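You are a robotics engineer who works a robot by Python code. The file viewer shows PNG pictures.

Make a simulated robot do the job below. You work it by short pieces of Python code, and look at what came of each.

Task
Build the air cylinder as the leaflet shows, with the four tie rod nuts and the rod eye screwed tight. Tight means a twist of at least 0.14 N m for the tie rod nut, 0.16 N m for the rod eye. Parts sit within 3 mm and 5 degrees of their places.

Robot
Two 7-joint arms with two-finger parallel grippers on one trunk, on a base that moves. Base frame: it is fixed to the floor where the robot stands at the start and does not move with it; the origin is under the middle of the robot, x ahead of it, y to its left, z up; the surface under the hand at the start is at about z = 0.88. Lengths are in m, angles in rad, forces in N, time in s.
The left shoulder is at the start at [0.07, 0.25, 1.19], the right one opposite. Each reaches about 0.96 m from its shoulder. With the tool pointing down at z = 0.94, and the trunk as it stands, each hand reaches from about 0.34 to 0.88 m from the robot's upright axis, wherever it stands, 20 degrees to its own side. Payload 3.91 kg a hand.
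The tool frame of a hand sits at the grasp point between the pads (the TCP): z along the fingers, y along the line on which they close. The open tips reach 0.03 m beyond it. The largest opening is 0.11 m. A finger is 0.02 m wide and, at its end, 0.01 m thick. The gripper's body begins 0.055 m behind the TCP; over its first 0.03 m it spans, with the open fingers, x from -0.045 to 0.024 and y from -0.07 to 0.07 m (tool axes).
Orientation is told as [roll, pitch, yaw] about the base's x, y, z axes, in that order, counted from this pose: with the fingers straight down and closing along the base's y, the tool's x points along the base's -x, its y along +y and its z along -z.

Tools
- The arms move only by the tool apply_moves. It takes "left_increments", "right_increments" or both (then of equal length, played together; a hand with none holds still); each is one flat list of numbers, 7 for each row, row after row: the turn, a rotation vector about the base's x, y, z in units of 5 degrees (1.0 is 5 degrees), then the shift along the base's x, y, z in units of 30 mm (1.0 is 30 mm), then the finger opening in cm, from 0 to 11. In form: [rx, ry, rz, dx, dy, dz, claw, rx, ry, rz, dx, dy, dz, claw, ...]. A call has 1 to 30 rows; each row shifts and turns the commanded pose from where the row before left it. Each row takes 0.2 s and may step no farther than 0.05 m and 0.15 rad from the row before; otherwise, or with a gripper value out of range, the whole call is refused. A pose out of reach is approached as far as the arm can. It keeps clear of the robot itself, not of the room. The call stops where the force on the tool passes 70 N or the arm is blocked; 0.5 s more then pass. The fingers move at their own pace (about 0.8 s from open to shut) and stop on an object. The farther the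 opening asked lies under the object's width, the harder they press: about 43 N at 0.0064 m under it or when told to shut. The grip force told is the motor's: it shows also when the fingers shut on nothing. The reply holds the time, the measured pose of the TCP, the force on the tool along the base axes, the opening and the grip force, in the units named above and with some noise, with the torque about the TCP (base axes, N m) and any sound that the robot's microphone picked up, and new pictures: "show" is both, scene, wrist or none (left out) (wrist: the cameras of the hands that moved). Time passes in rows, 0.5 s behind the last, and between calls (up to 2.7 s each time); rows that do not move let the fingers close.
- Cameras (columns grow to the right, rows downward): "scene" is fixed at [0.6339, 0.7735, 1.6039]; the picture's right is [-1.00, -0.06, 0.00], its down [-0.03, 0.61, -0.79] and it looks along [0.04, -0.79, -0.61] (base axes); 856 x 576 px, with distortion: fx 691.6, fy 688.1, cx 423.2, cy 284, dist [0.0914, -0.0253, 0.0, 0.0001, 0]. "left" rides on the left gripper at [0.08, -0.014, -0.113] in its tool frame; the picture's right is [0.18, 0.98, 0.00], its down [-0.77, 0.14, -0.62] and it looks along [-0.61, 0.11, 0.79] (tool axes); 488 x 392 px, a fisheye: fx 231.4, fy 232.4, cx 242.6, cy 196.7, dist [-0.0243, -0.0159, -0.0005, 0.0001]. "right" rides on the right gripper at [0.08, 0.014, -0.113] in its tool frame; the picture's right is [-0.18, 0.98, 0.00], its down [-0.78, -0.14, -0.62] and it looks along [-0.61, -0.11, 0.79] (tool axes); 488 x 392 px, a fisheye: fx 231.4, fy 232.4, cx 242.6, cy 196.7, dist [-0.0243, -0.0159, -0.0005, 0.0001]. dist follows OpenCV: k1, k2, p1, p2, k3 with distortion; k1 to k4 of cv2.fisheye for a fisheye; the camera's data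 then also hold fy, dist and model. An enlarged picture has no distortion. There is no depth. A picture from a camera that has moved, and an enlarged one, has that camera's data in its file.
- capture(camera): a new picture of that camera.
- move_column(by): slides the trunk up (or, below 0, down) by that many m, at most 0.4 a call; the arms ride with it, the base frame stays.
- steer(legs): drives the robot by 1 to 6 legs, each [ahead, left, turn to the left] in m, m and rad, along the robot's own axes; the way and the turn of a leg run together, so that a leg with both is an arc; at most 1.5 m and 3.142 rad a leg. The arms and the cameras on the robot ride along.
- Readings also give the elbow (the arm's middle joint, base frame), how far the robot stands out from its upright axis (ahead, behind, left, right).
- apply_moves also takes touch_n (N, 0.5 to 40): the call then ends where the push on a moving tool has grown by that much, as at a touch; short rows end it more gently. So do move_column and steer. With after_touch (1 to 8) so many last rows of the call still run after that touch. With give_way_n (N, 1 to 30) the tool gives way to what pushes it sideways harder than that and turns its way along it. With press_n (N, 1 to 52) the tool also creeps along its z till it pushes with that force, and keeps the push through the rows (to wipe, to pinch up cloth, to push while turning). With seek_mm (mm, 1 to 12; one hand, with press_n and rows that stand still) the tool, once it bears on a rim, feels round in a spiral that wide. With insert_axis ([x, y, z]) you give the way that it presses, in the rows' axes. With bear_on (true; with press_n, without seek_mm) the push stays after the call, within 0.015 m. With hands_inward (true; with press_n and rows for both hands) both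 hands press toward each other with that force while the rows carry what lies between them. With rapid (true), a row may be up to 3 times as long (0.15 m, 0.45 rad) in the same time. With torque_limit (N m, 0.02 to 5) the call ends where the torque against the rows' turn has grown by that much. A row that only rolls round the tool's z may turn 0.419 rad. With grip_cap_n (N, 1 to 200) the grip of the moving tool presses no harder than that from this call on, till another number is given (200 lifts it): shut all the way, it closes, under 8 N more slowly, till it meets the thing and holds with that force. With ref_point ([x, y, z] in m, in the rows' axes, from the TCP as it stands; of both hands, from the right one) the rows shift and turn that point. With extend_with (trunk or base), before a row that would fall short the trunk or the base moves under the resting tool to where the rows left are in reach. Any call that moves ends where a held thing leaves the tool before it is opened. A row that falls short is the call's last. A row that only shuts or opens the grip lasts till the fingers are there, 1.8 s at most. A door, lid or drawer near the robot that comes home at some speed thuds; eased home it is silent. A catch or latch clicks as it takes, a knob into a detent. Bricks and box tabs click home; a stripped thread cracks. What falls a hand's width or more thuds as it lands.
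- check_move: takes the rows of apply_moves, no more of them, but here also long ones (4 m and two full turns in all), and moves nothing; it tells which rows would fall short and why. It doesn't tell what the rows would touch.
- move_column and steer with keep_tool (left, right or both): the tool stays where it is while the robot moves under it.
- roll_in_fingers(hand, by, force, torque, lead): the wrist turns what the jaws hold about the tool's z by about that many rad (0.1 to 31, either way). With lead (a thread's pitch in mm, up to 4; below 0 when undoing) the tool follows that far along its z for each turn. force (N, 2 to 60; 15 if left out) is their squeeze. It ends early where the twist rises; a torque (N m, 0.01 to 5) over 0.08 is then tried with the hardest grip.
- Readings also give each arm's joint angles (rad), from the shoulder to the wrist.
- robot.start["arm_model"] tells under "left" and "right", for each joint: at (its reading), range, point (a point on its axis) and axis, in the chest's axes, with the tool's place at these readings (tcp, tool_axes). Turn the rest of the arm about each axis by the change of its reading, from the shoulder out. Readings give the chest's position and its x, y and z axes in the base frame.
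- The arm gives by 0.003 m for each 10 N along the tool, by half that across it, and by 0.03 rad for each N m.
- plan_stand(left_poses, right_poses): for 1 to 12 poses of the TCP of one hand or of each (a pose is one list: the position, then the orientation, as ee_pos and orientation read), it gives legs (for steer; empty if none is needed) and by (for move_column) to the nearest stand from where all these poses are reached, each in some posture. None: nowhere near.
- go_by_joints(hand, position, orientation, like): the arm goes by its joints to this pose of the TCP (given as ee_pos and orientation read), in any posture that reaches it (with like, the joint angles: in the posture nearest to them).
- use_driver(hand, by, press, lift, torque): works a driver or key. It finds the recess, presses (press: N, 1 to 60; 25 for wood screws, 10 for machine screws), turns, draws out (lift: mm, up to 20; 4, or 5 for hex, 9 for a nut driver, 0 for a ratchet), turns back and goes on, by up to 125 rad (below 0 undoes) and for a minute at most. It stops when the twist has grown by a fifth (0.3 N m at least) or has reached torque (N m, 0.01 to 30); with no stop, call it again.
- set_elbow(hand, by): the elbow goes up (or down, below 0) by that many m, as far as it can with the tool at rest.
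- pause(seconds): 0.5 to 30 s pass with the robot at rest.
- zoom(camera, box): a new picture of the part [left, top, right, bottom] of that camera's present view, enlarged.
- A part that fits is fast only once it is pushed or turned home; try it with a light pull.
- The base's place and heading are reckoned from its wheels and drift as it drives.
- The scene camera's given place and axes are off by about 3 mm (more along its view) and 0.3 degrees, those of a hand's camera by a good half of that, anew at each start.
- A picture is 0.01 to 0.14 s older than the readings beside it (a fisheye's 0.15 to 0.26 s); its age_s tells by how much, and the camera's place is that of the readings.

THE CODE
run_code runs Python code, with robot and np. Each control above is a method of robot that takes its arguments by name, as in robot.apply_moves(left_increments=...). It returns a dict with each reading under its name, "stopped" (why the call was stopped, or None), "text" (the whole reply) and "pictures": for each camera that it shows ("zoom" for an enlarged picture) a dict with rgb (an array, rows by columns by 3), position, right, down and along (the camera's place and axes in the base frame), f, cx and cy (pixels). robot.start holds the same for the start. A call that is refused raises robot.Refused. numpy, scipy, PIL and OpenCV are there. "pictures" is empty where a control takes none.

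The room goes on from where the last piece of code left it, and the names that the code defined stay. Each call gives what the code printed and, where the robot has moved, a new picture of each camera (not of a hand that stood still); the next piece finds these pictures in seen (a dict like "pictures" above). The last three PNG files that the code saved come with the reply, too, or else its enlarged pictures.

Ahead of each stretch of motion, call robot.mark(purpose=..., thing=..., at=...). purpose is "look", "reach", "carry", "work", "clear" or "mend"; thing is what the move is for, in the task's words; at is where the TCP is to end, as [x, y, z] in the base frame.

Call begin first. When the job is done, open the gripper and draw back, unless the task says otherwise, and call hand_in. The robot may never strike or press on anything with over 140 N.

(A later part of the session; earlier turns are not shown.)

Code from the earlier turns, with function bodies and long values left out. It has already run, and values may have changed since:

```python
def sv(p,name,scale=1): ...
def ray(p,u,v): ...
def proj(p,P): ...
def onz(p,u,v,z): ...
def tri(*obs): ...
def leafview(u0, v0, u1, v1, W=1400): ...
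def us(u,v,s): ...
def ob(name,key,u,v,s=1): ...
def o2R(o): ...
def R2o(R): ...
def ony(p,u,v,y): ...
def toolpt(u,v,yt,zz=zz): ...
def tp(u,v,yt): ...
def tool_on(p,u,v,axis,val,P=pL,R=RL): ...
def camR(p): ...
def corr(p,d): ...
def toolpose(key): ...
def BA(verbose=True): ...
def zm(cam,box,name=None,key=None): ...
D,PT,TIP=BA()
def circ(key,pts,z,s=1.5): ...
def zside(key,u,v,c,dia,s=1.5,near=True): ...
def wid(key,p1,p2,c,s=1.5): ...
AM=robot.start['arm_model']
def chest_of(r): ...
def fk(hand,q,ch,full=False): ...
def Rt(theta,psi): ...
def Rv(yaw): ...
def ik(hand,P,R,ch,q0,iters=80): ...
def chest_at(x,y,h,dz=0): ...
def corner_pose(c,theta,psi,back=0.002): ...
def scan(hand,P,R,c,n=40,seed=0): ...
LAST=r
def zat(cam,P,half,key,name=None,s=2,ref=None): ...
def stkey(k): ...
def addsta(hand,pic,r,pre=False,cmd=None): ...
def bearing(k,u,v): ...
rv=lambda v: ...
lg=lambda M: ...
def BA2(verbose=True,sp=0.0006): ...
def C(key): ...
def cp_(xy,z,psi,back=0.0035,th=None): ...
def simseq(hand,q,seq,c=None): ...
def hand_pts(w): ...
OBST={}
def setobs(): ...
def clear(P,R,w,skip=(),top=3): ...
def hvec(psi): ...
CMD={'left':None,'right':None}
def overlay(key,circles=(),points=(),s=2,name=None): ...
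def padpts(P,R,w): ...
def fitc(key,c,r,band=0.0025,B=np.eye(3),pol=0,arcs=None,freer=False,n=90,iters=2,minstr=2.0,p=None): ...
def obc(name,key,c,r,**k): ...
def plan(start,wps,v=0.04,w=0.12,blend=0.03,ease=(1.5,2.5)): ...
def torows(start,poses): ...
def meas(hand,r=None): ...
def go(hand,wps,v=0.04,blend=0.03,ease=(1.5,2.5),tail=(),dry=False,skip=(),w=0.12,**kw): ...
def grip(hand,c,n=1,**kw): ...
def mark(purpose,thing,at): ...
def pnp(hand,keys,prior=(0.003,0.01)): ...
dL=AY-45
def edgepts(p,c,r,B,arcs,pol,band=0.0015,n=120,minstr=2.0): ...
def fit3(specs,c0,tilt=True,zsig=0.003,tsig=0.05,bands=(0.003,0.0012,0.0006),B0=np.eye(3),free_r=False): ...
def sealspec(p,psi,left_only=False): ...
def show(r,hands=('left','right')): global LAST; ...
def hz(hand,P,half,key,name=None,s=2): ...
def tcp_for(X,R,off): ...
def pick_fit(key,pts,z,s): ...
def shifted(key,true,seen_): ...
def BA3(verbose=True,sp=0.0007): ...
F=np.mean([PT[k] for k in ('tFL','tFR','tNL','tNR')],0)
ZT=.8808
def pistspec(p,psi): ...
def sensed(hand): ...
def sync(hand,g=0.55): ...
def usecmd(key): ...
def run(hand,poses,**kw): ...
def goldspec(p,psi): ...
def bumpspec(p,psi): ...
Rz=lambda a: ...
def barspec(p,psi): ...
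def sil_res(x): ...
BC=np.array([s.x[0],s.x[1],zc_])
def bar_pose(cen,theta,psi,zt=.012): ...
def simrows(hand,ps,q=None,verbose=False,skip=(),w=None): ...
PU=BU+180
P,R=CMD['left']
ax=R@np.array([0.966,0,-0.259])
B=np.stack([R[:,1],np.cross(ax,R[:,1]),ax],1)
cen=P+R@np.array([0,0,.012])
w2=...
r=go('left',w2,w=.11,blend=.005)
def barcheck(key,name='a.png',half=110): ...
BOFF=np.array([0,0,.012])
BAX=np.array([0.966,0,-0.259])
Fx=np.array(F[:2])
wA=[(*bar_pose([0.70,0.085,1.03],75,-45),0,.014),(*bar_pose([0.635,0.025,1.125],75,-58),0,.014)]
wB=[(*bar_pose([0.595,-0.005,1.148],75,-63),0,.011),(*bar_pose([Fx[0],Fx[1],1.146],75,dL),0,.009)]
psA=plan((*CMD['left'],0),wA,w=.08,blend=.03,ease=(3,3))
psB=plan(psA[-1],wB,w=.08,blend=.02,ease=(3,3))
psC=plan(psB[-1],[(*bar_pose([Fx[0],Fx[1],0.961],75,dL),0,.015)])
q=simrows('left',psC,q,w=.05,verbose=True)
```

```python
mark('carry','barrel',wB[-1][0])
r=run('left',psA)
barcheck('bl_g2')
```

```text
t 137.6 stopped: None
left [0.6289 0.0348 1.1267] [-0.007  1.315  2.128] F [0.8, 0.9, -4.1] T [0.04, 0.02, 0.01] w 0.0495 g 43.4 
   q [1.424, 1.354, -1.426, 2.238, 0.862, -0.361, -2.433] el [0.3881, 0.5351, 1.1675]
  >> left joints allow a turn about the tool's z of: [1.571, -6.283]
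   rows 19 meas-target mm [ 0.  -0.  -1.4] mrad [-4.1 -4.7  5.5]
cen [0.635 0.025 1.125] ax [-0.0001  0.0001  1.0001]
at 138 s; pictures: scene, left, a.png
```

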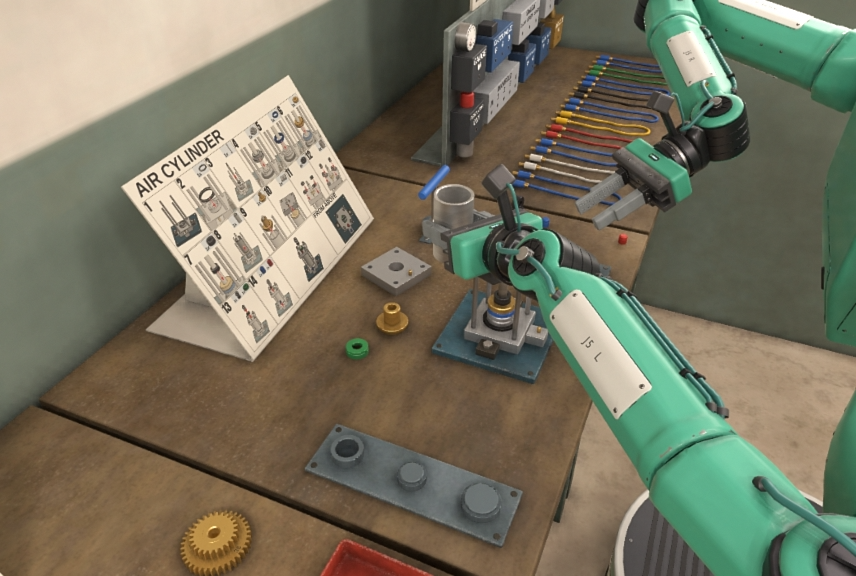

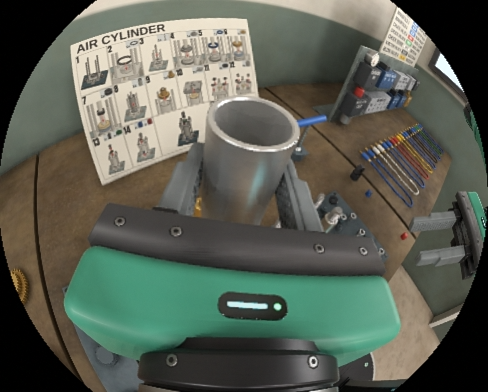

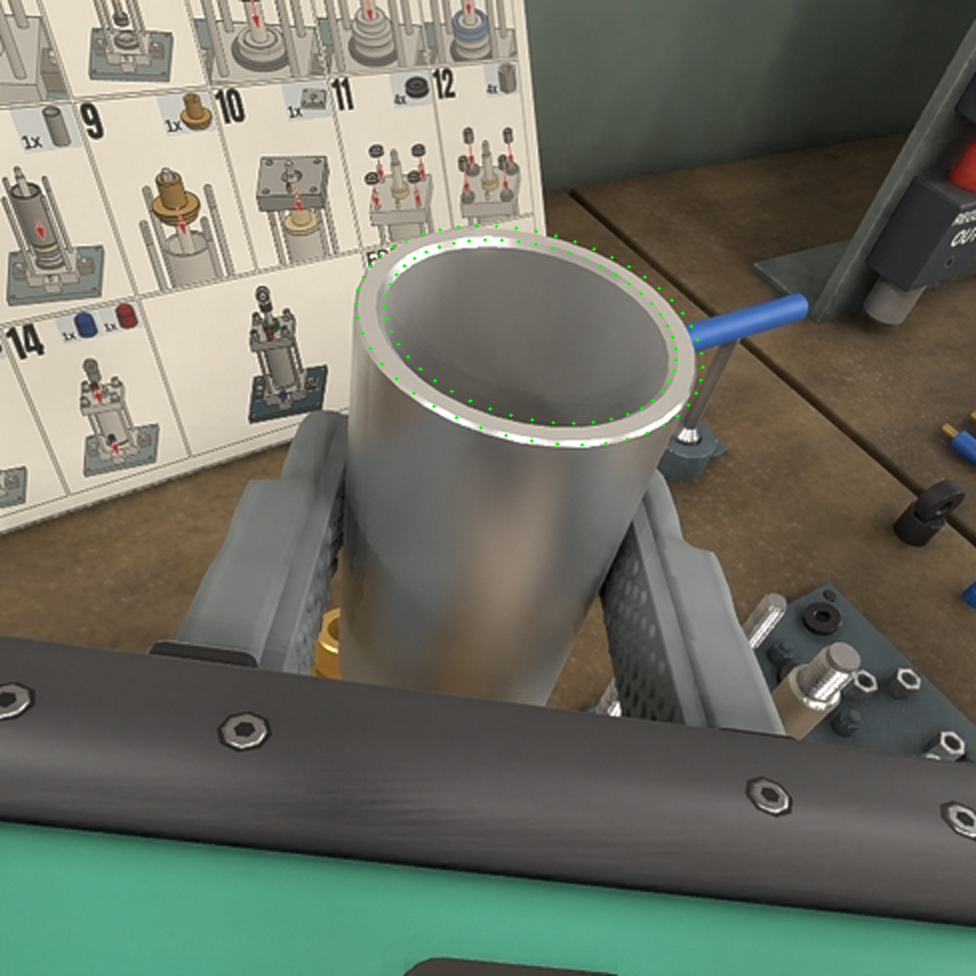

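```python
wB=[(*bar_pose([0.595,-0.005,1.149],75,-63),0,.012),(*bar_pose([Fx[0],Fx[1],1.149],75,dL),0,.011),(*bar_pose([Fx[0],Fx[1],1.03],75,dL),0,.015),(*bar_pose([Fx[0],Fx[1],0.999],75,dL),0,.010)]
ps=plan((*CMD['left'],0),wB,w=.08,blend=.012,ease=(2.5,3)); print(len(ps))
mark('carry','barrel',wB[-1][0])
r=run('left',ps)
barcheck('bl_g3')
P,R=CMD['left']; cen=P+R@BOFF
Fz=lambda z:np.array([Fx[0],Fx[1],z])
zat('scene',Fz(.955),32,'bl_s3'); overlay('bl_s3',circles=[(Fz(.9544),.0247),(Fz(.949),.0203),(Fz(.9165),.0247)],name='b.png',s=1.5)
zat('right',Fz(.955),45,'bl_r3'); overlay('bl_r3',circles=[(Fz(.9544),.0247),(Fz(.949),.0203),(Fz(.9165),.0247)],name='c.png',s=2)
```

```text
23
t 142.6 stopped: None
left [ 0.5529 -0.0268  1.0014] [0.012 1.307 1.994] F [-0.1, 0.5, -3.3] T [0.04, 0.0, 0.02] w 0.0495 g 43.2 
   q [0.972, 1.203, -1.316, 2.297, 0.208, -0.33, -2.089] el [0.4109, 0.5042, 1.0932]
  >> left joints allow a turn about the tool's z of: [2.269, -6.283]
   rows 23 meas-target mm [-1.2  0.7 -0.7] mrad [0.6 3.7 0.4]
   sync [-1.3  1.1 -0.4] [0.6 3.9 1.4]
cen [ 0.558  -0.0375  0.9988] ax [ 0.0021 -0.0002  1.0001]
at 143 s; pictures: scene, left, a.png, b.png, c.png
```

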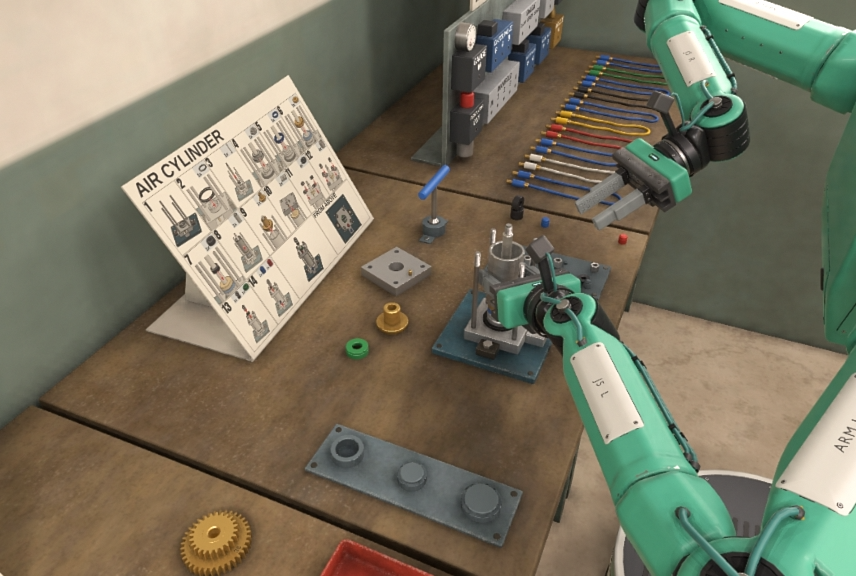

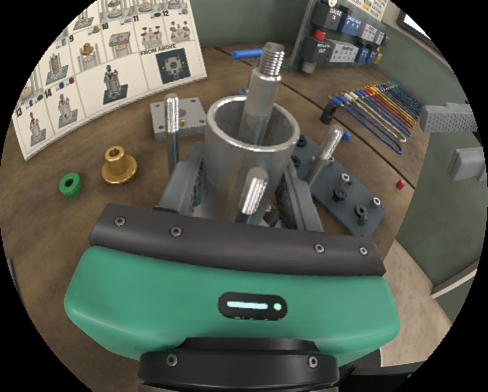

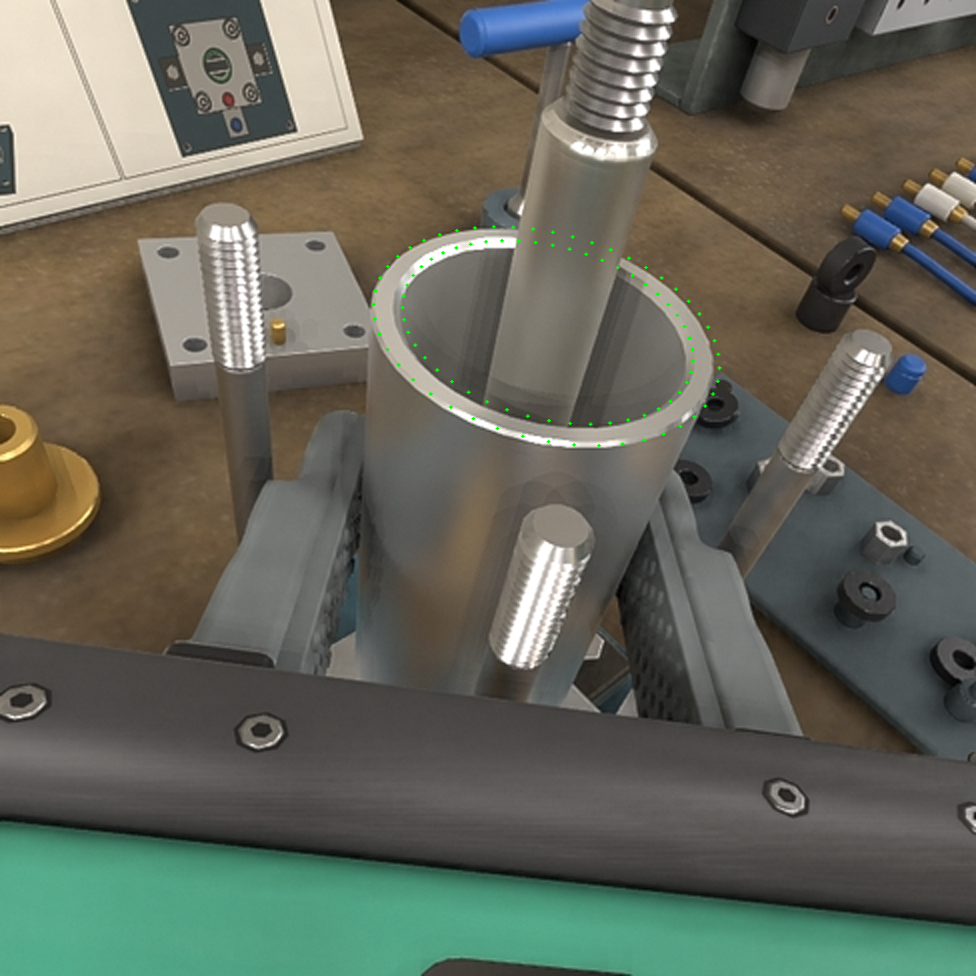

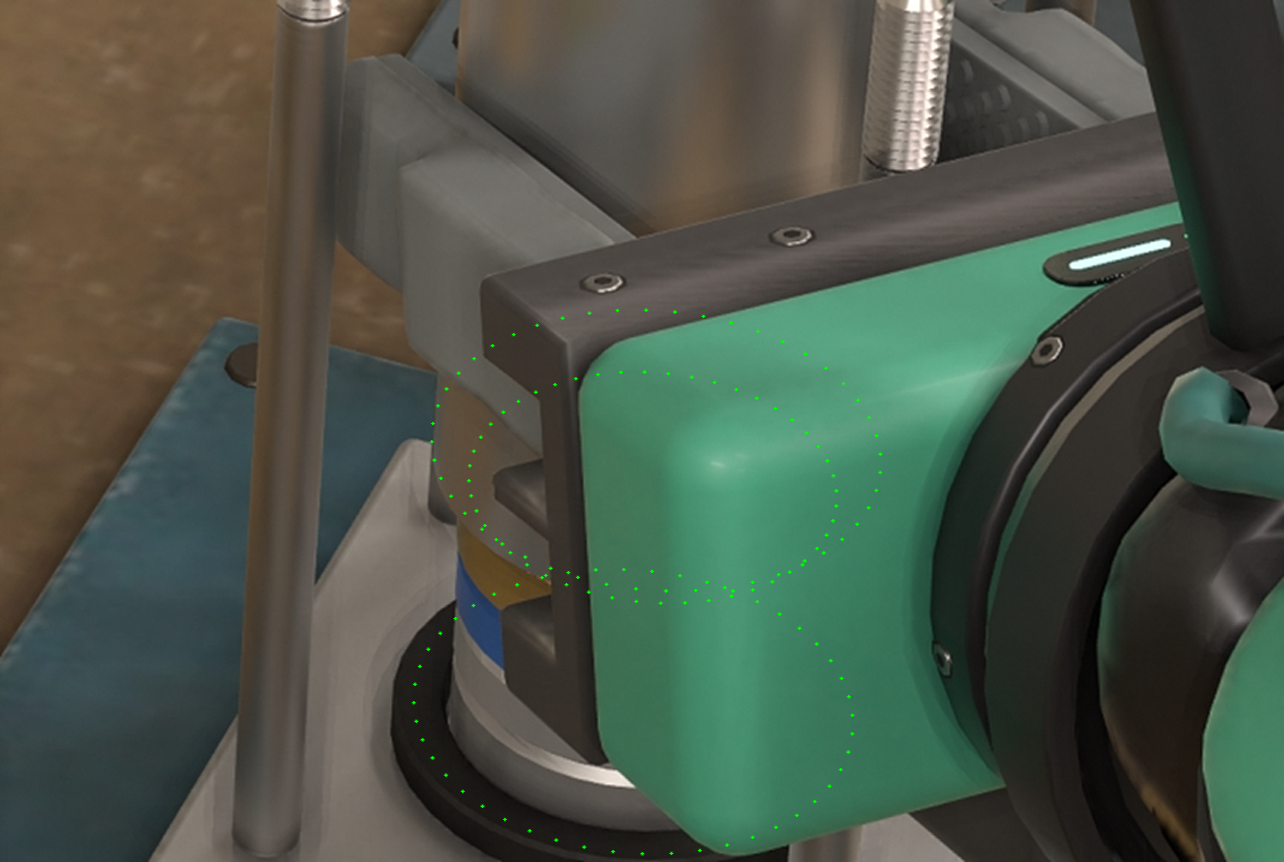

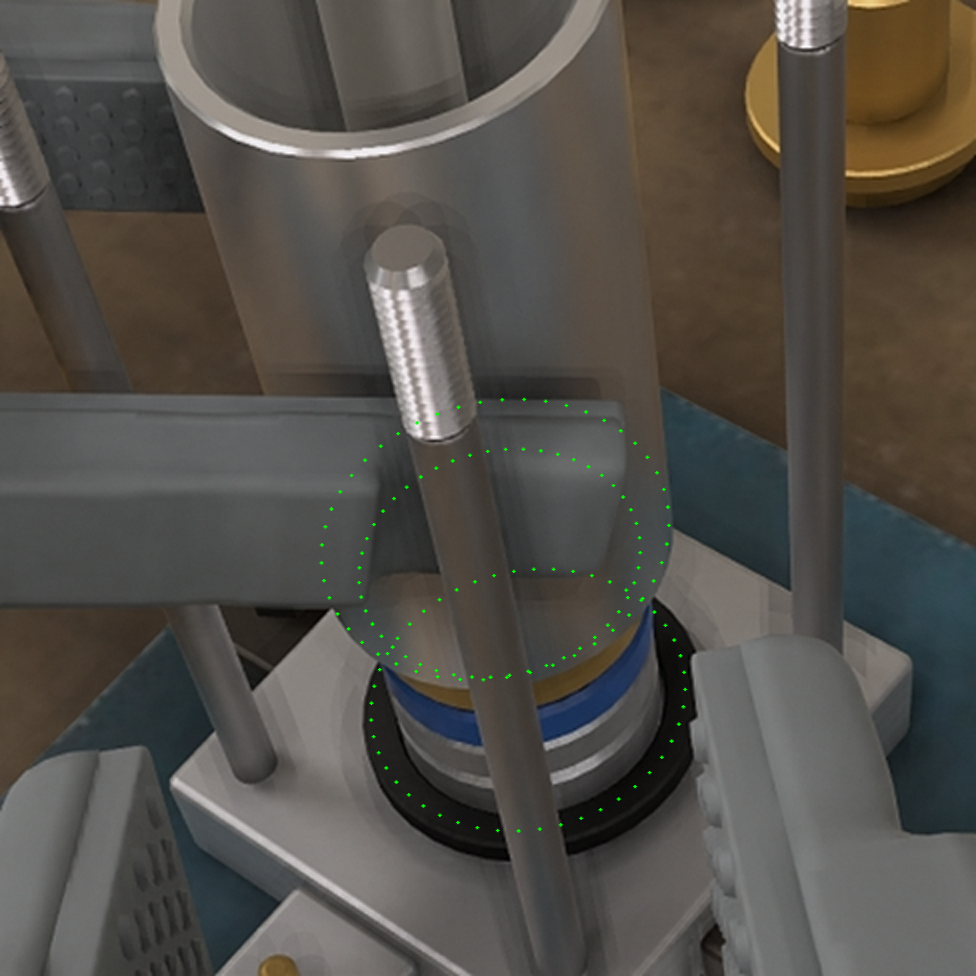

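```python
top=Fz(.999+.0446)
zat('scene',Fz(1.05),28,'bl_s4'); zat('right',Fz(1.04),55,'bl_r4'); 
pS,pR,pL=C('bl_s4'),C('bl_r4'),C('bl_g3')
def campsi(p,P): d=np.array(p['position'])-P; return np.degrees(np.arctan2(d[1],d[0]))
for nm,p in [('scene',pS),('right',pR)]:
    print(nm,campsi(p,top),p['position'])
overlay('bl_s4',circles=[(top,.0247),(top,.0208),(Fz(1.068),.007),(Fz(1.0842),.004)],name='a.png',s=1.5)
overlay('bl_r4',circles=[(top,.0247),(top,.0208),(Fz(1.068),.007),(Fz(1.0842),.004)],name='b.png',s=2)
```

```text
scene 84.34976311415218 [0.6381 0.7639 1.5984]
right -152.68005549145886 [ 0.3694 -0.136   1.2007]
at 143 s; pictures: a.png, b.png
```

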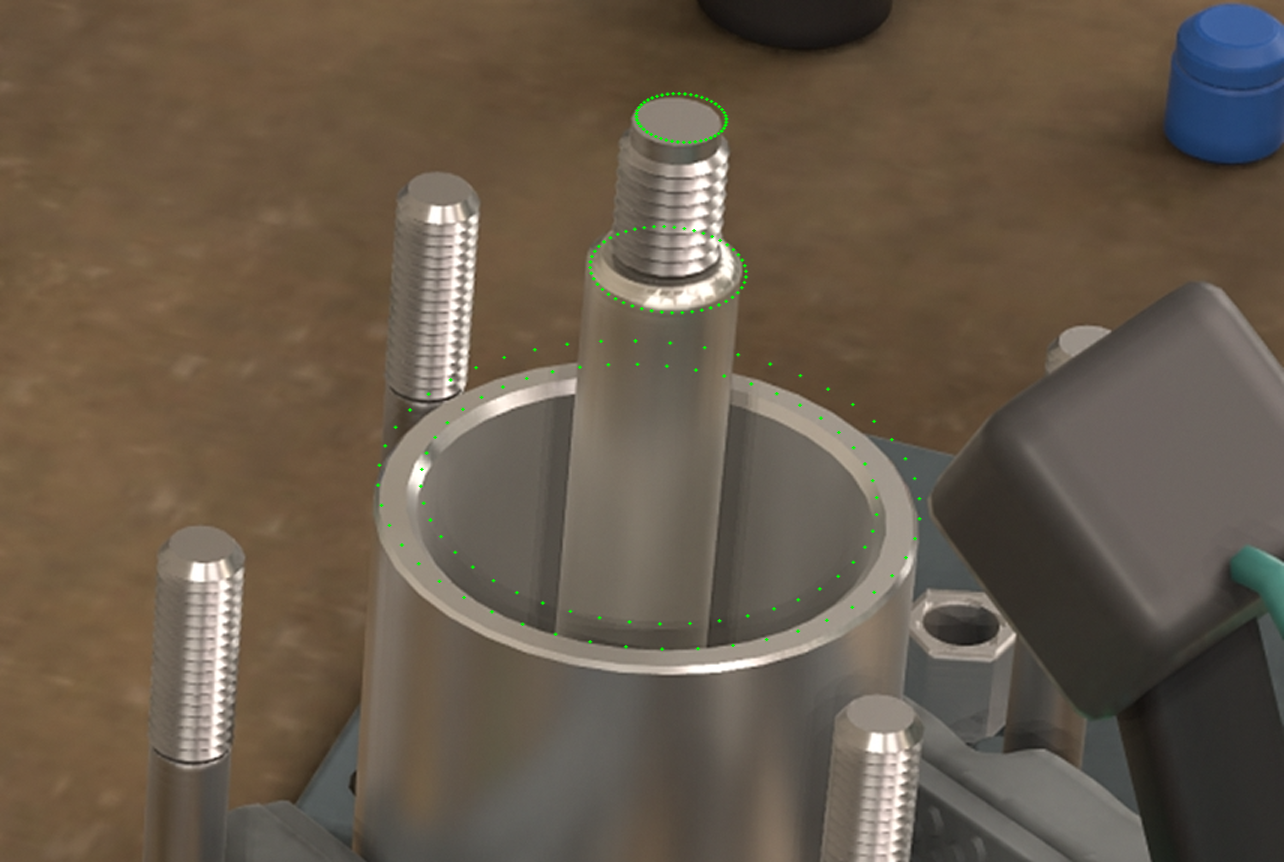

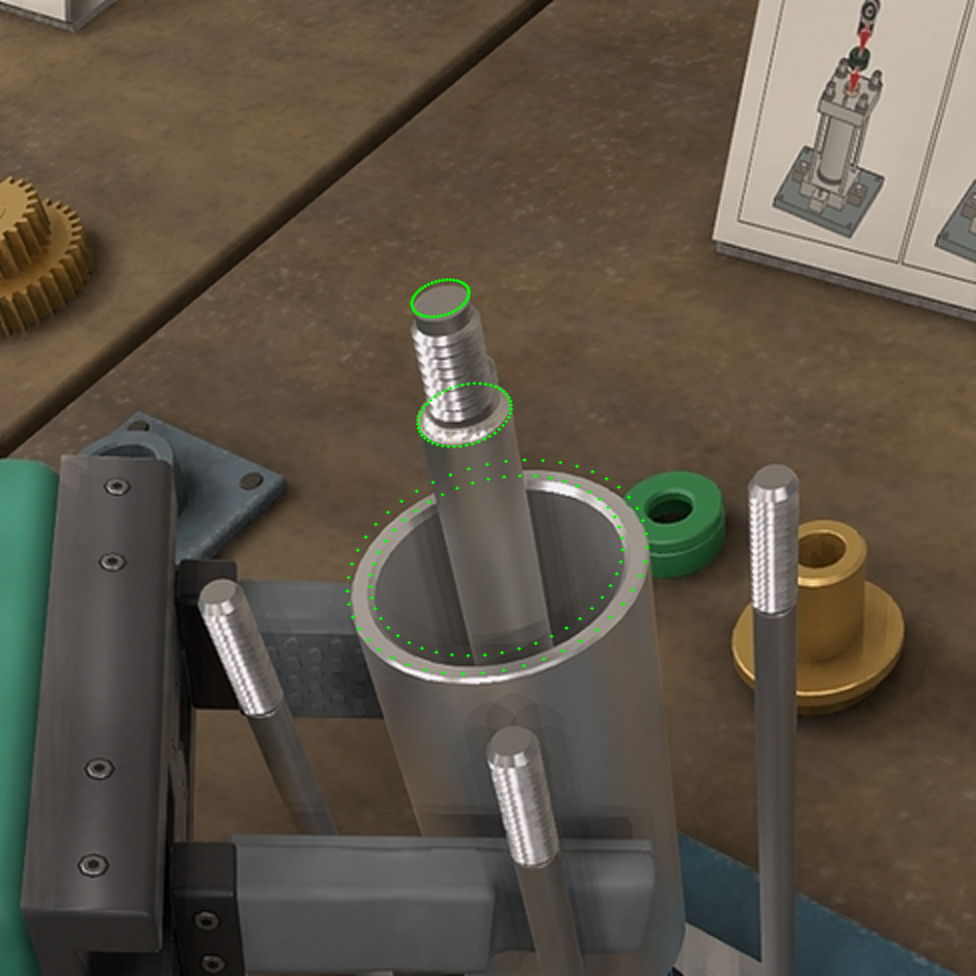

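```python
c0=top-[0,0,.0025]
sp=[(pS,0,.0219,[(84-50,84+50)],0),(pS,0,.0219,[(84+120,84+155),(84+205,84+240)],0),(pR,0,.0219,[(-153-50,-153+50)],0),(pR,0,.0219,[(-153+120,-153+155),(-153+205,-153+240)],0)]
sp=barspec(pS,84)[:1]+barspec(pR,-153)[:1]+[(pS,0,.0247,[(84+100,84+160),(84+200,84+250)],0),(pR,0,.0247,[(-153+100,-153+160),(-153+200,-153+240)],0)]
ct,Bt=fit3(sp,c0,bands=(0.0012,0.0008,0.0005),tsig=0.01)
overlay('bl_s4',circles=[(ct,.0247),(ct,.0219)],name='a.png',s=1.5)
overlay('bl_r4',circles=[(ct,.0247),(ct,.0219)],name='b.png',s=2)
cb=ct-[0,0,.0892]
zat('right',Fz(.945),26,'bl_r5'); overlay('bl_r5',circles=[(cb,.0247),(Fz(.941),.0205)],name='c.png',s=2)
```

```text
fit3 centre [ 0.559  -0.0382  1.0416] shift [ 0.26 -0.08  0.5 ] axis lean deg [ 0.18 -0.56] dr -0.0 med res 0.102 n [13, 29, 36, 33]
at 143 s; pictures: a.png, b.png, c.png
```

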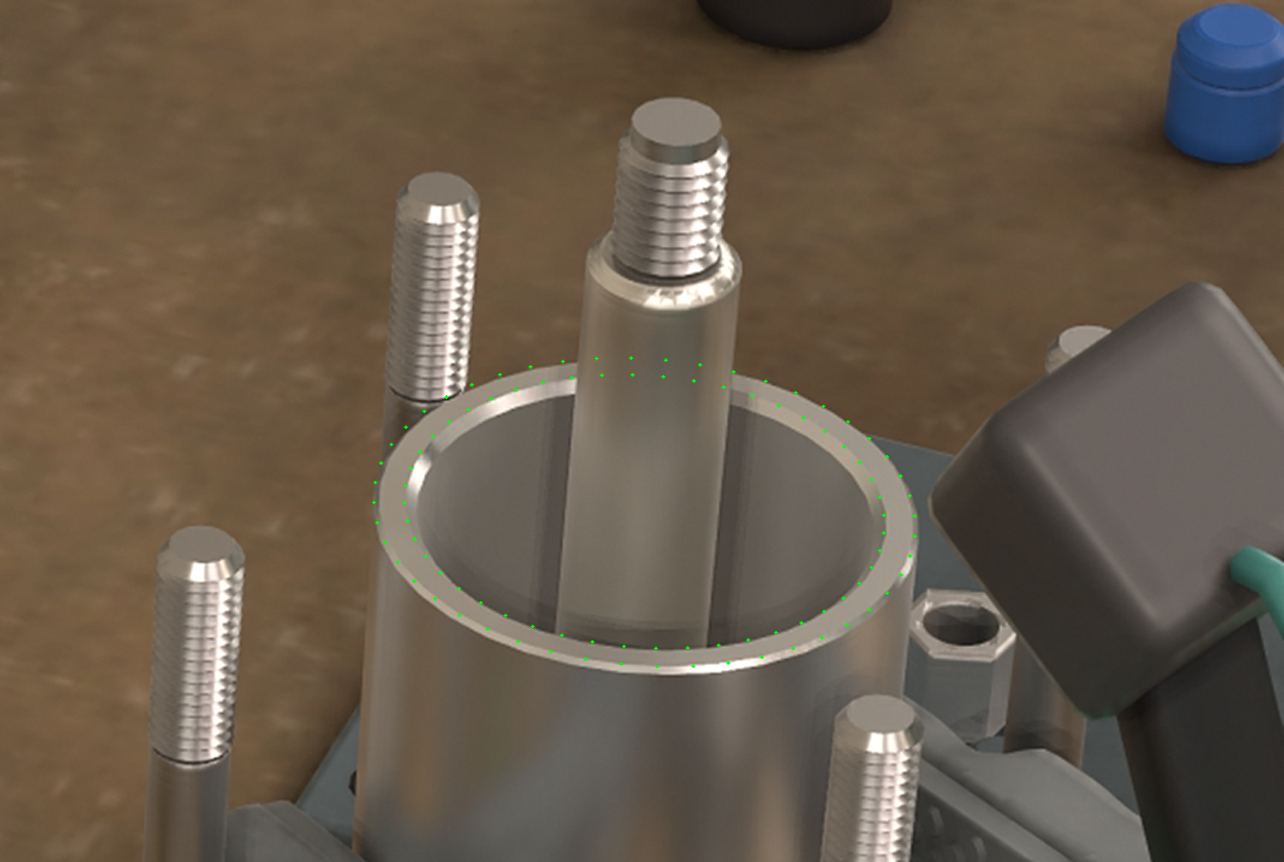

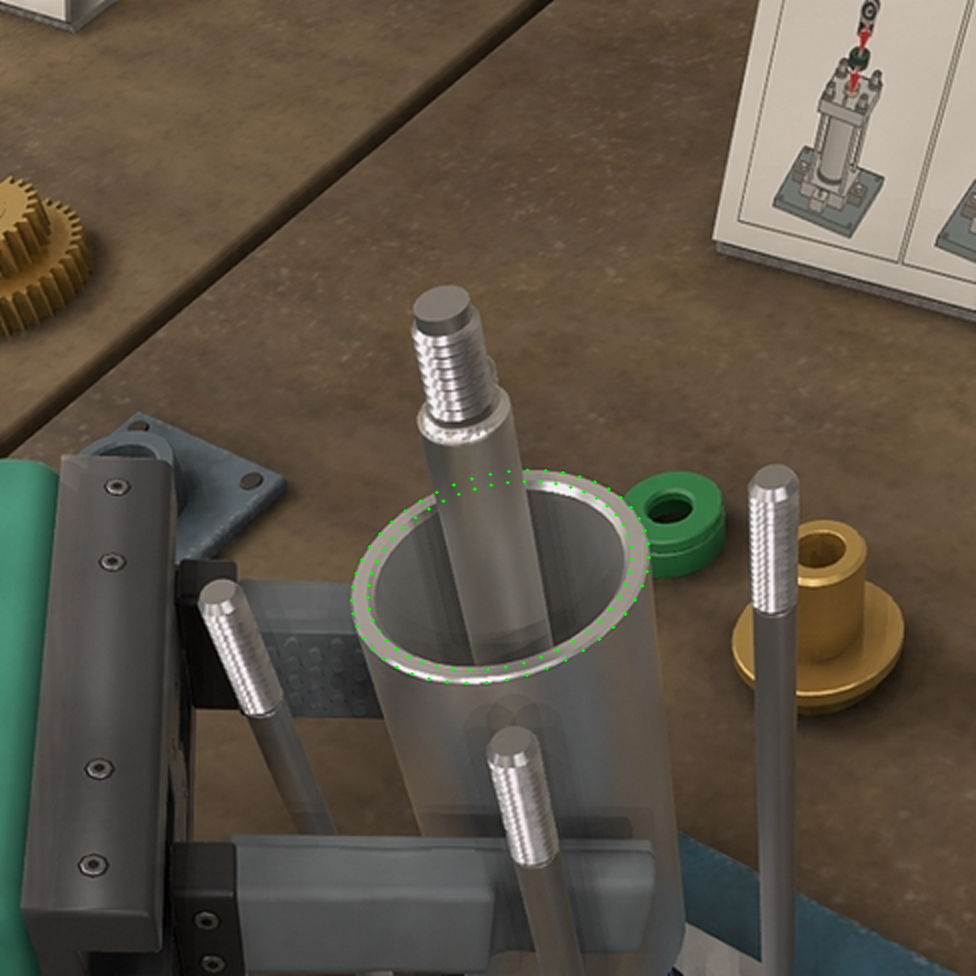

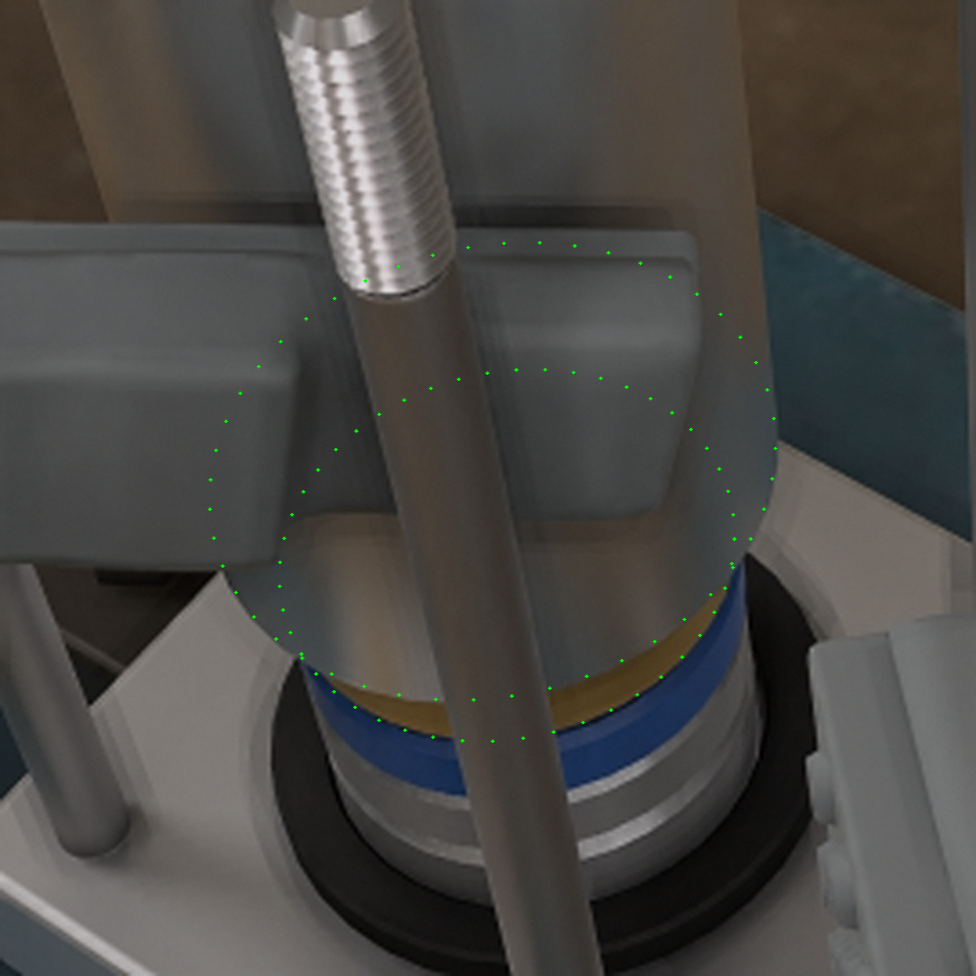

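```python
P,R=CMD['left']; P0=P.copy()
mark('carry','barrel',P+[0,0,-.036])
dz=[.002,.004,.006,.008,.011,.014,.018,.022,.026,.029,.032,.034,.0355,.037,.0385,.040]
r=run('left',[(P+[.0003,0,-d],R,0) for d in dz],touch_n=9)
print('down',(meas('left')[0]-P0)*1e3)
zat('right',Fz(.935),34,'bl_r6'); overlay('bl_r6',circles=[(Fz(.9165),.0247)],name='c.png',s=2)
zat('scene',Fz(.97),50,'bl_s6'); overlay('bl_s6',circles=[(Fz(.9165),.0247),(Fz(1.0057),.0247)],name='b.png',s=1.5)
```

```text
t 146.5 stopped: stopped in row 16 (left hand): the force on the tool changed by as much as was asked; the commanded pose now lies on the row's line, as far along as the tool got
left [ 0.5531 -0.0272  0.9656] [-0.001  1.306  1.984] F [0.3, 1.2, -0.2] T [0.11, -0.07, 0.04] w 0.0495 g 43.3 
   q [0.838, 1.171, -1.264, 2.251, 0.073, -0.298, -2.046] el [0.4046, 0.5013, 1.0673]
  >> left joints allow a turn about the tool's z of: [2.269, -6.283]
   rows 16 meas-target mm [-0.6 -0.3  3.7] mrad [ 2.5 -1.2  2.2]
   sync [-0.7  0.   0.6] [ 2.2 -0.7  2.4]
down [ -0.2994  -0.3228 -36.3032]
at 147 s; pictures: scene, left, c.png, b.png
```

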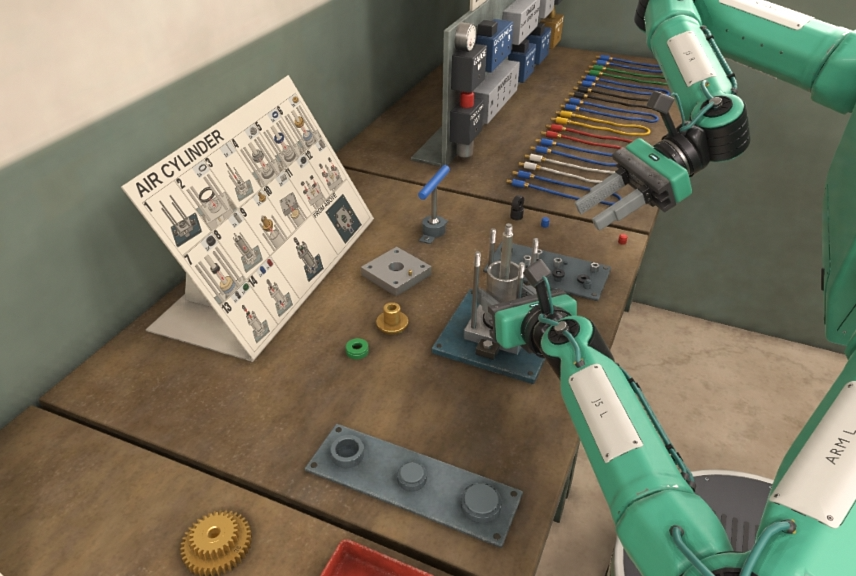

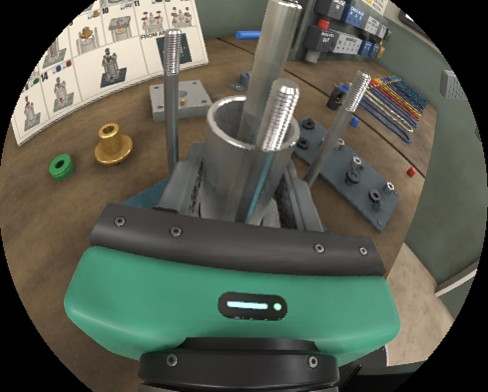

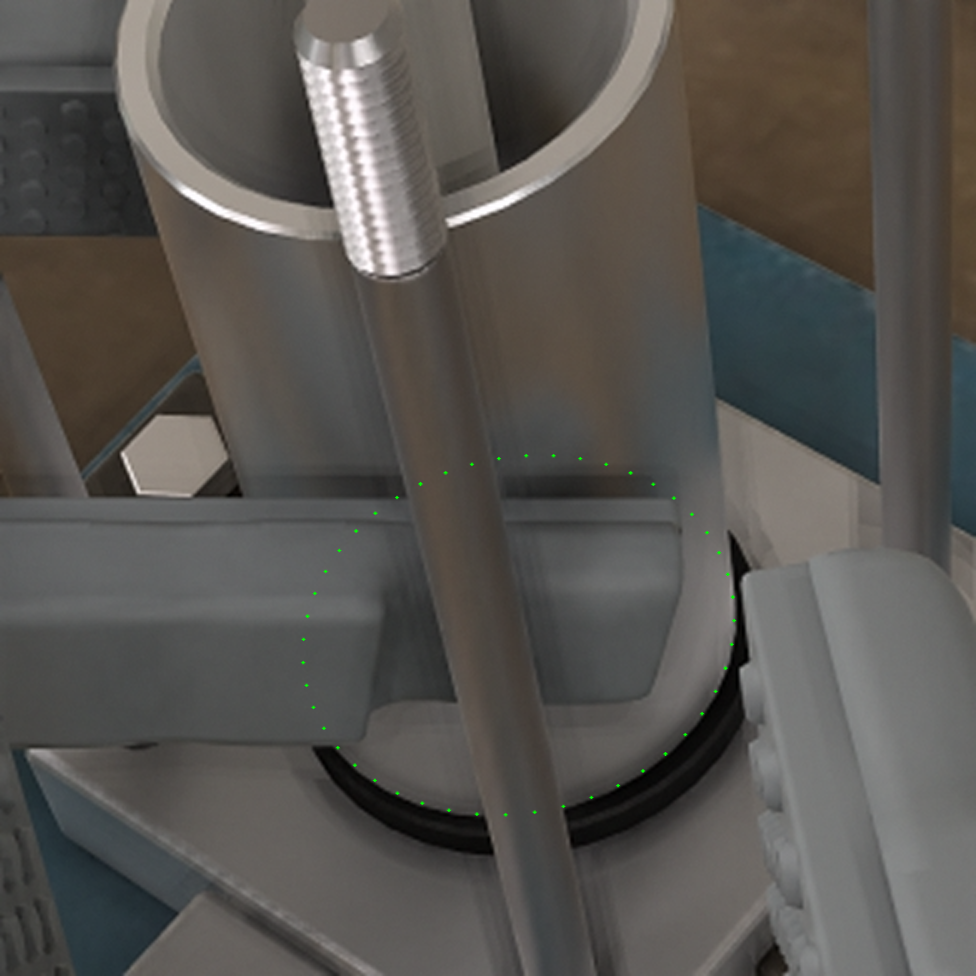

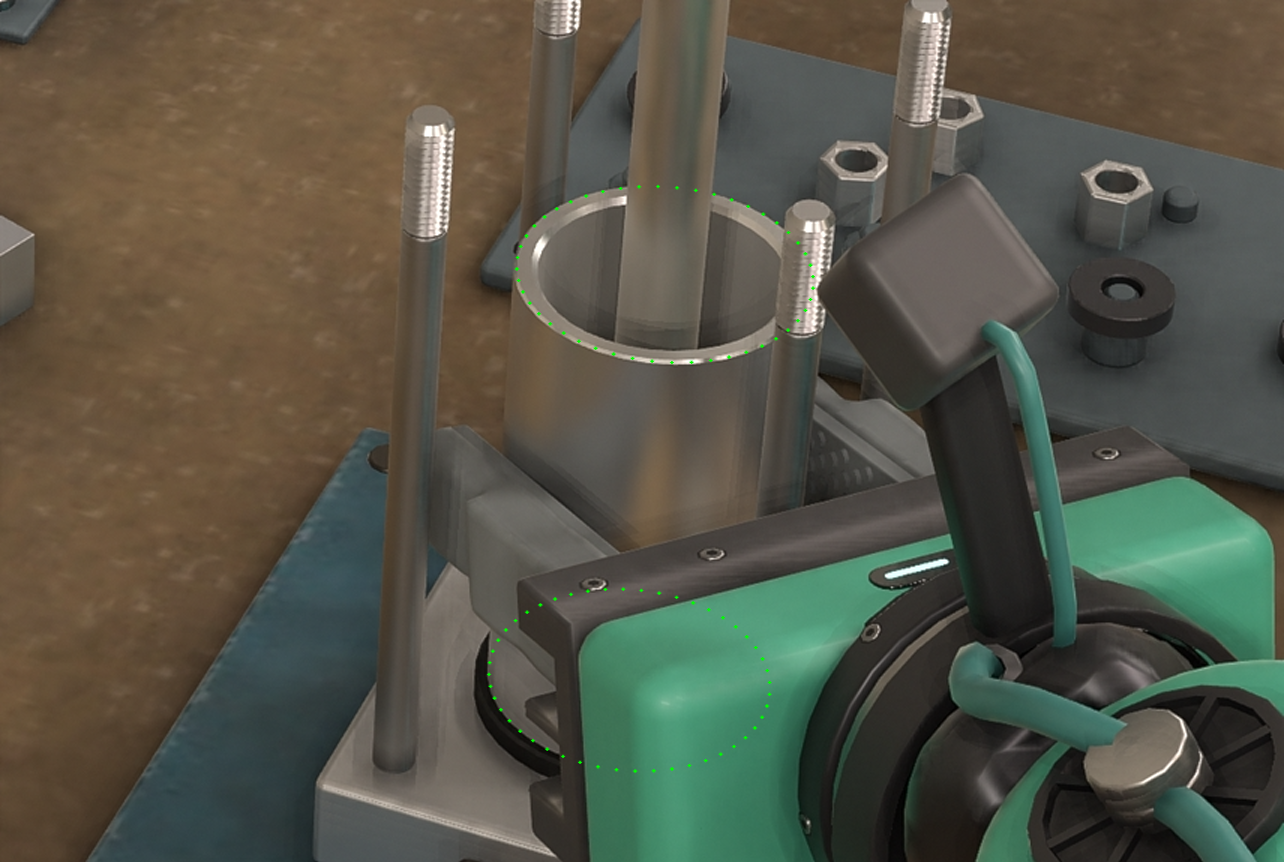

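```python
print(np.array(AM['left']['range']).T); print(np.array(AM['right']['range']).T)
OBST['barrel']=(Fx[0],Fx[1],.0247,1.006); OBST.pop('stack',None)
for k in ['hR','hF','hL','hN','hpin','bush','pin']: print(k,PT[k])
HC=np.mean([PT[k] for k in ['hR','hF','hL','hN']],0); print(HC)
q0=np.array(LAST['left_joint angles'])
P,R=CMD['left']; hv=np.r_[hvec(dL)[:2],0]
for psi in [-41,49]:
    print('psi',psi)
    seq=[('back',(P-.075*hv+[0,0,.01],R)),('mid',(np.array([.62,.10,1.10]),Rt(35,(psi+dL)/2))),('abv',(np.array([.725,-.052,1.02]),Rt(0,psi))),('bush',(np.array([.725,-.052,.93]),Rt(0,psi))),('up',(np.array([.68,-.05,1.13]),Rt(0,psi))),('over',(Fz(1.14),Rt(0,psi+20))),('set',(Fz(1.05),Rt(0,psi+20))),('up',(Fz(1.14),Rt(0,psi+20))),('abvh',(np.array([HC[0],HC[1],1.0]),Rt(0,psi))),('head',(np.array([HC[0],HC[1],.914]),Rt(0,psi))),('up',(np.array([.68,-.14,1.13]),Rt(0,psi))),('over',(Fz(1.13),Rt(0,psi+20))),('set',(Fz(1.046),Rt(0,psi+20)))]
    simseq('left',q0,seq)
```

```text
[[-1.1519 -0.4014 -2.5656  0.0349 -2.8623 -2.0071 -3.002 ]
 [ 2.9671  2.5656  2.5656  2.5133  2.8623  2.0071  3.002 ]]
[[-1.1519 -0.4014 -2.5656  0.0349 -2.8623 -2.0071 -3.002 ]
 [ 2.9671  2.5656  2.5656  2.5133  2.8623  2.0071  3.002 ]]
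hR [ 0.6846 -0.1907  0.8977]
hF [ 0.7324 -0.233   0.8978]
hL [ 0.7747 -0.1851  0.8978]
hN [ 0.7268 -0.1429  0.8978]
hpin [ 0.704  -0.1654  0.9061]
bush [ 0.7254 -0.0518  0.9191]
pin [ 0.503  -0.0163  0.9184]
[ 0.7296 -0.1879  0.8978]
psi -41
back     [ 0.51  1.39 -1.    2.35 -0.17 -0.17 -1.83] [0.34 0.55 1.11] min|j6| 0.17 maxstep 0.16 err 0.0001
mid      [ 1.6   1.31 -1.4   2.14  1.52 -1.14 -2.85] [0.41 0.52 1.19] min|j6| 0.22 maxstep 0.44 err 0.0001
abv      [ 1.61  0.58 -1.57  1.36  1.59 -1.6  -2.72] [0.55 0.28 1.2 ] min|j6| 1.23 maxstep 0.16 err 0.0000
bush     [ 1.49  0.57 -1.61  1.34  1.52 -1.47 -2.72] [0.55 0.27 1.16] min|j6| 1.47 maxstep 0.04 err 0.0000
up       [ 1.75  0.61 -1.5   1.47  1.7  -1.76 -2.61] [0.55 0.29 1.25] min|j6| 1.51 maxstep 0.04 err 0.0000
over     [ 1.8   0.7  -1.48  1.86  1.81 -1.75 -1.95] [0.53 0.32 1.26] min|j6| 1.75 maxstep 0.13 err 0.0000
set      [ 1.67  0.72 -1.55  1.92  1.67 -1.62 -1.94] [0.54 0.33 1.22] min|j6| 1.62 maxstep 0.05 err 0.0000
up       [ 1.8   0.7  -1.48  1.86  1.81 -1.75 -1.95] [0.53 0.32 1.26] min|j6| 1.67 maxstep 0.05 err 0.0000
abvh     [ 1.58  0.23 -1.59  1.    1.59 -1.57 -2.73] [0.55 0.14 1.19] min|j6| 1.57 maxstep 0.14 err 0.0000
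head     [ 1.47  0.22 -1.63  0.97  1.54 -1.45 -2.75] [0.55 0.13 1.15] min|j6| 1.45 maxstep 0.04 err 0.0000
up       [ 1.75  0.39 -1.51  1.28  1.69 -1.74 -2.59] [0.55 0.2  1.26] min|j6| 1.49 maxstep 0.07 err 0.0000
over     [ 1.78  0.7  -1.48  1.87  1.79 -1.74 -1.95] [0.53 0.33 1.25] min|j6| 1.74 maxstep 0.12 err 0.0000
set      [ 1.66  0.72 -1.55  1.93  1.66 -1.62 -1.94] [0.54 0.33 1.22] min|j6| 1.62 maxstep 0.05 err 0.0000
psi 49
back     [ 0.51  1.39 -1.    2.35 -0.17 -0.17 -1.83] [0.34 0.55 1.11] min|j6| 0.17 maxstep 0.16 err 0.0001
mid      [ 1.33  1.11 -1.08  2.24  1.07 -1.67 -1.93] [0.46 0.47 1.15] min|j6| 0.27 maxstep 0.18 err 0.0000
abv      [ 1.31  0.51 -1.07  1.36  1.26 -1.88 -1.19] [0.55 0.25 1.1 ] min|j6| 1.71 maxstep 0.09 err 0.0000
bush     [ 1.19  0.52 -1.11  1.34  1.19 -1.74 -1.21] [0.53 0.26 1.06] min|j6| 1.74 maxstep 0.05 err 0.0000
up       [ 1.49  0.54 -1.08  1.47  1.44 -2.01 -1.04] [0.55 0.26 1.17] min|j6| 1.79 maxstep 0.08 err 0.0001
over     [ 1.5   0.63 -1.09  1.86  1.64 -2.01 -0.34] [0.55 0.3  1.17] min|j6| 2.01 maxstep 0.14 err 0.0001
set      [ 1.36  0.67 -1.16  1.92  1.51 -1.89 -0.37] [0.54 0.31 1.13] min|j6| 1.89 maxstep 0.05 err 0.0000
up       [ 1.5   0.63 -1.09  1.86  1.64 -2.01 -0.34] [0.55 0.3  1.17] min|j6| 1.93 maxstep 0.05 err 0.0000
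abvh     [ 1.44  0.22 -1.29  1.    1.32 -1.71 -1.18] [0.55 0.13 1.14] min|j6| 1.71 maxstep 0.14 err 0.0000
head     [ 1.34  0.21 -1.33  0.97  1.27 -1.6  -1.2 ] [0.54 0.13 1.1 ] min|j6| 1.60 maxstep 0.04 err 0.0000
up       [ 1.57  0.35 -1.19  1.28  1.45 -1.93 -1.02] [0.56 0.19 1.19] min|j6| 1.64 maxstep 0.07 err 0.0000
over     [ 1.48  0.63 -1.09  1.87  1.63 -2.   -0.34] [0.55 0.3  1.16] min|j6| 1.95 maxstep 0.12 err 0.0000
set      [ 1.35  0.67 -1.16  1.93  1.5  -1.89 -0.37] [0.54 0.31 1.12] min|j6| 1.89 maxstep 0.05 err 0.0000
at 147 s; pictures: none, as the robot has not moved
```

```python
Bp=np.array(PT['bush'])
zat('scene',Bp-[0,0,.012],20,'bu_s'); zat('right',Bp-[0,0,.012],25,'bu_r'); hz('left',Bp-[0,0,.012],30,'bu_l')
cs=lambda c:[(c,.013),(c,.0075),(np.r_[c[:2],.894],.0249),(np.r_[c[:2],ZT],.0205)]
overlay('bu_s',circles=cs(Bp),name='a.png',s=1.2); overlay('bu_r',circles=cs(Bp),name='b.png',s=1.6); overlay('bu_l',circles=cs(Bp),name='c.png',s=1.6)
```

```text
at 147 s; pictures: a.png, b.png, c.png
```

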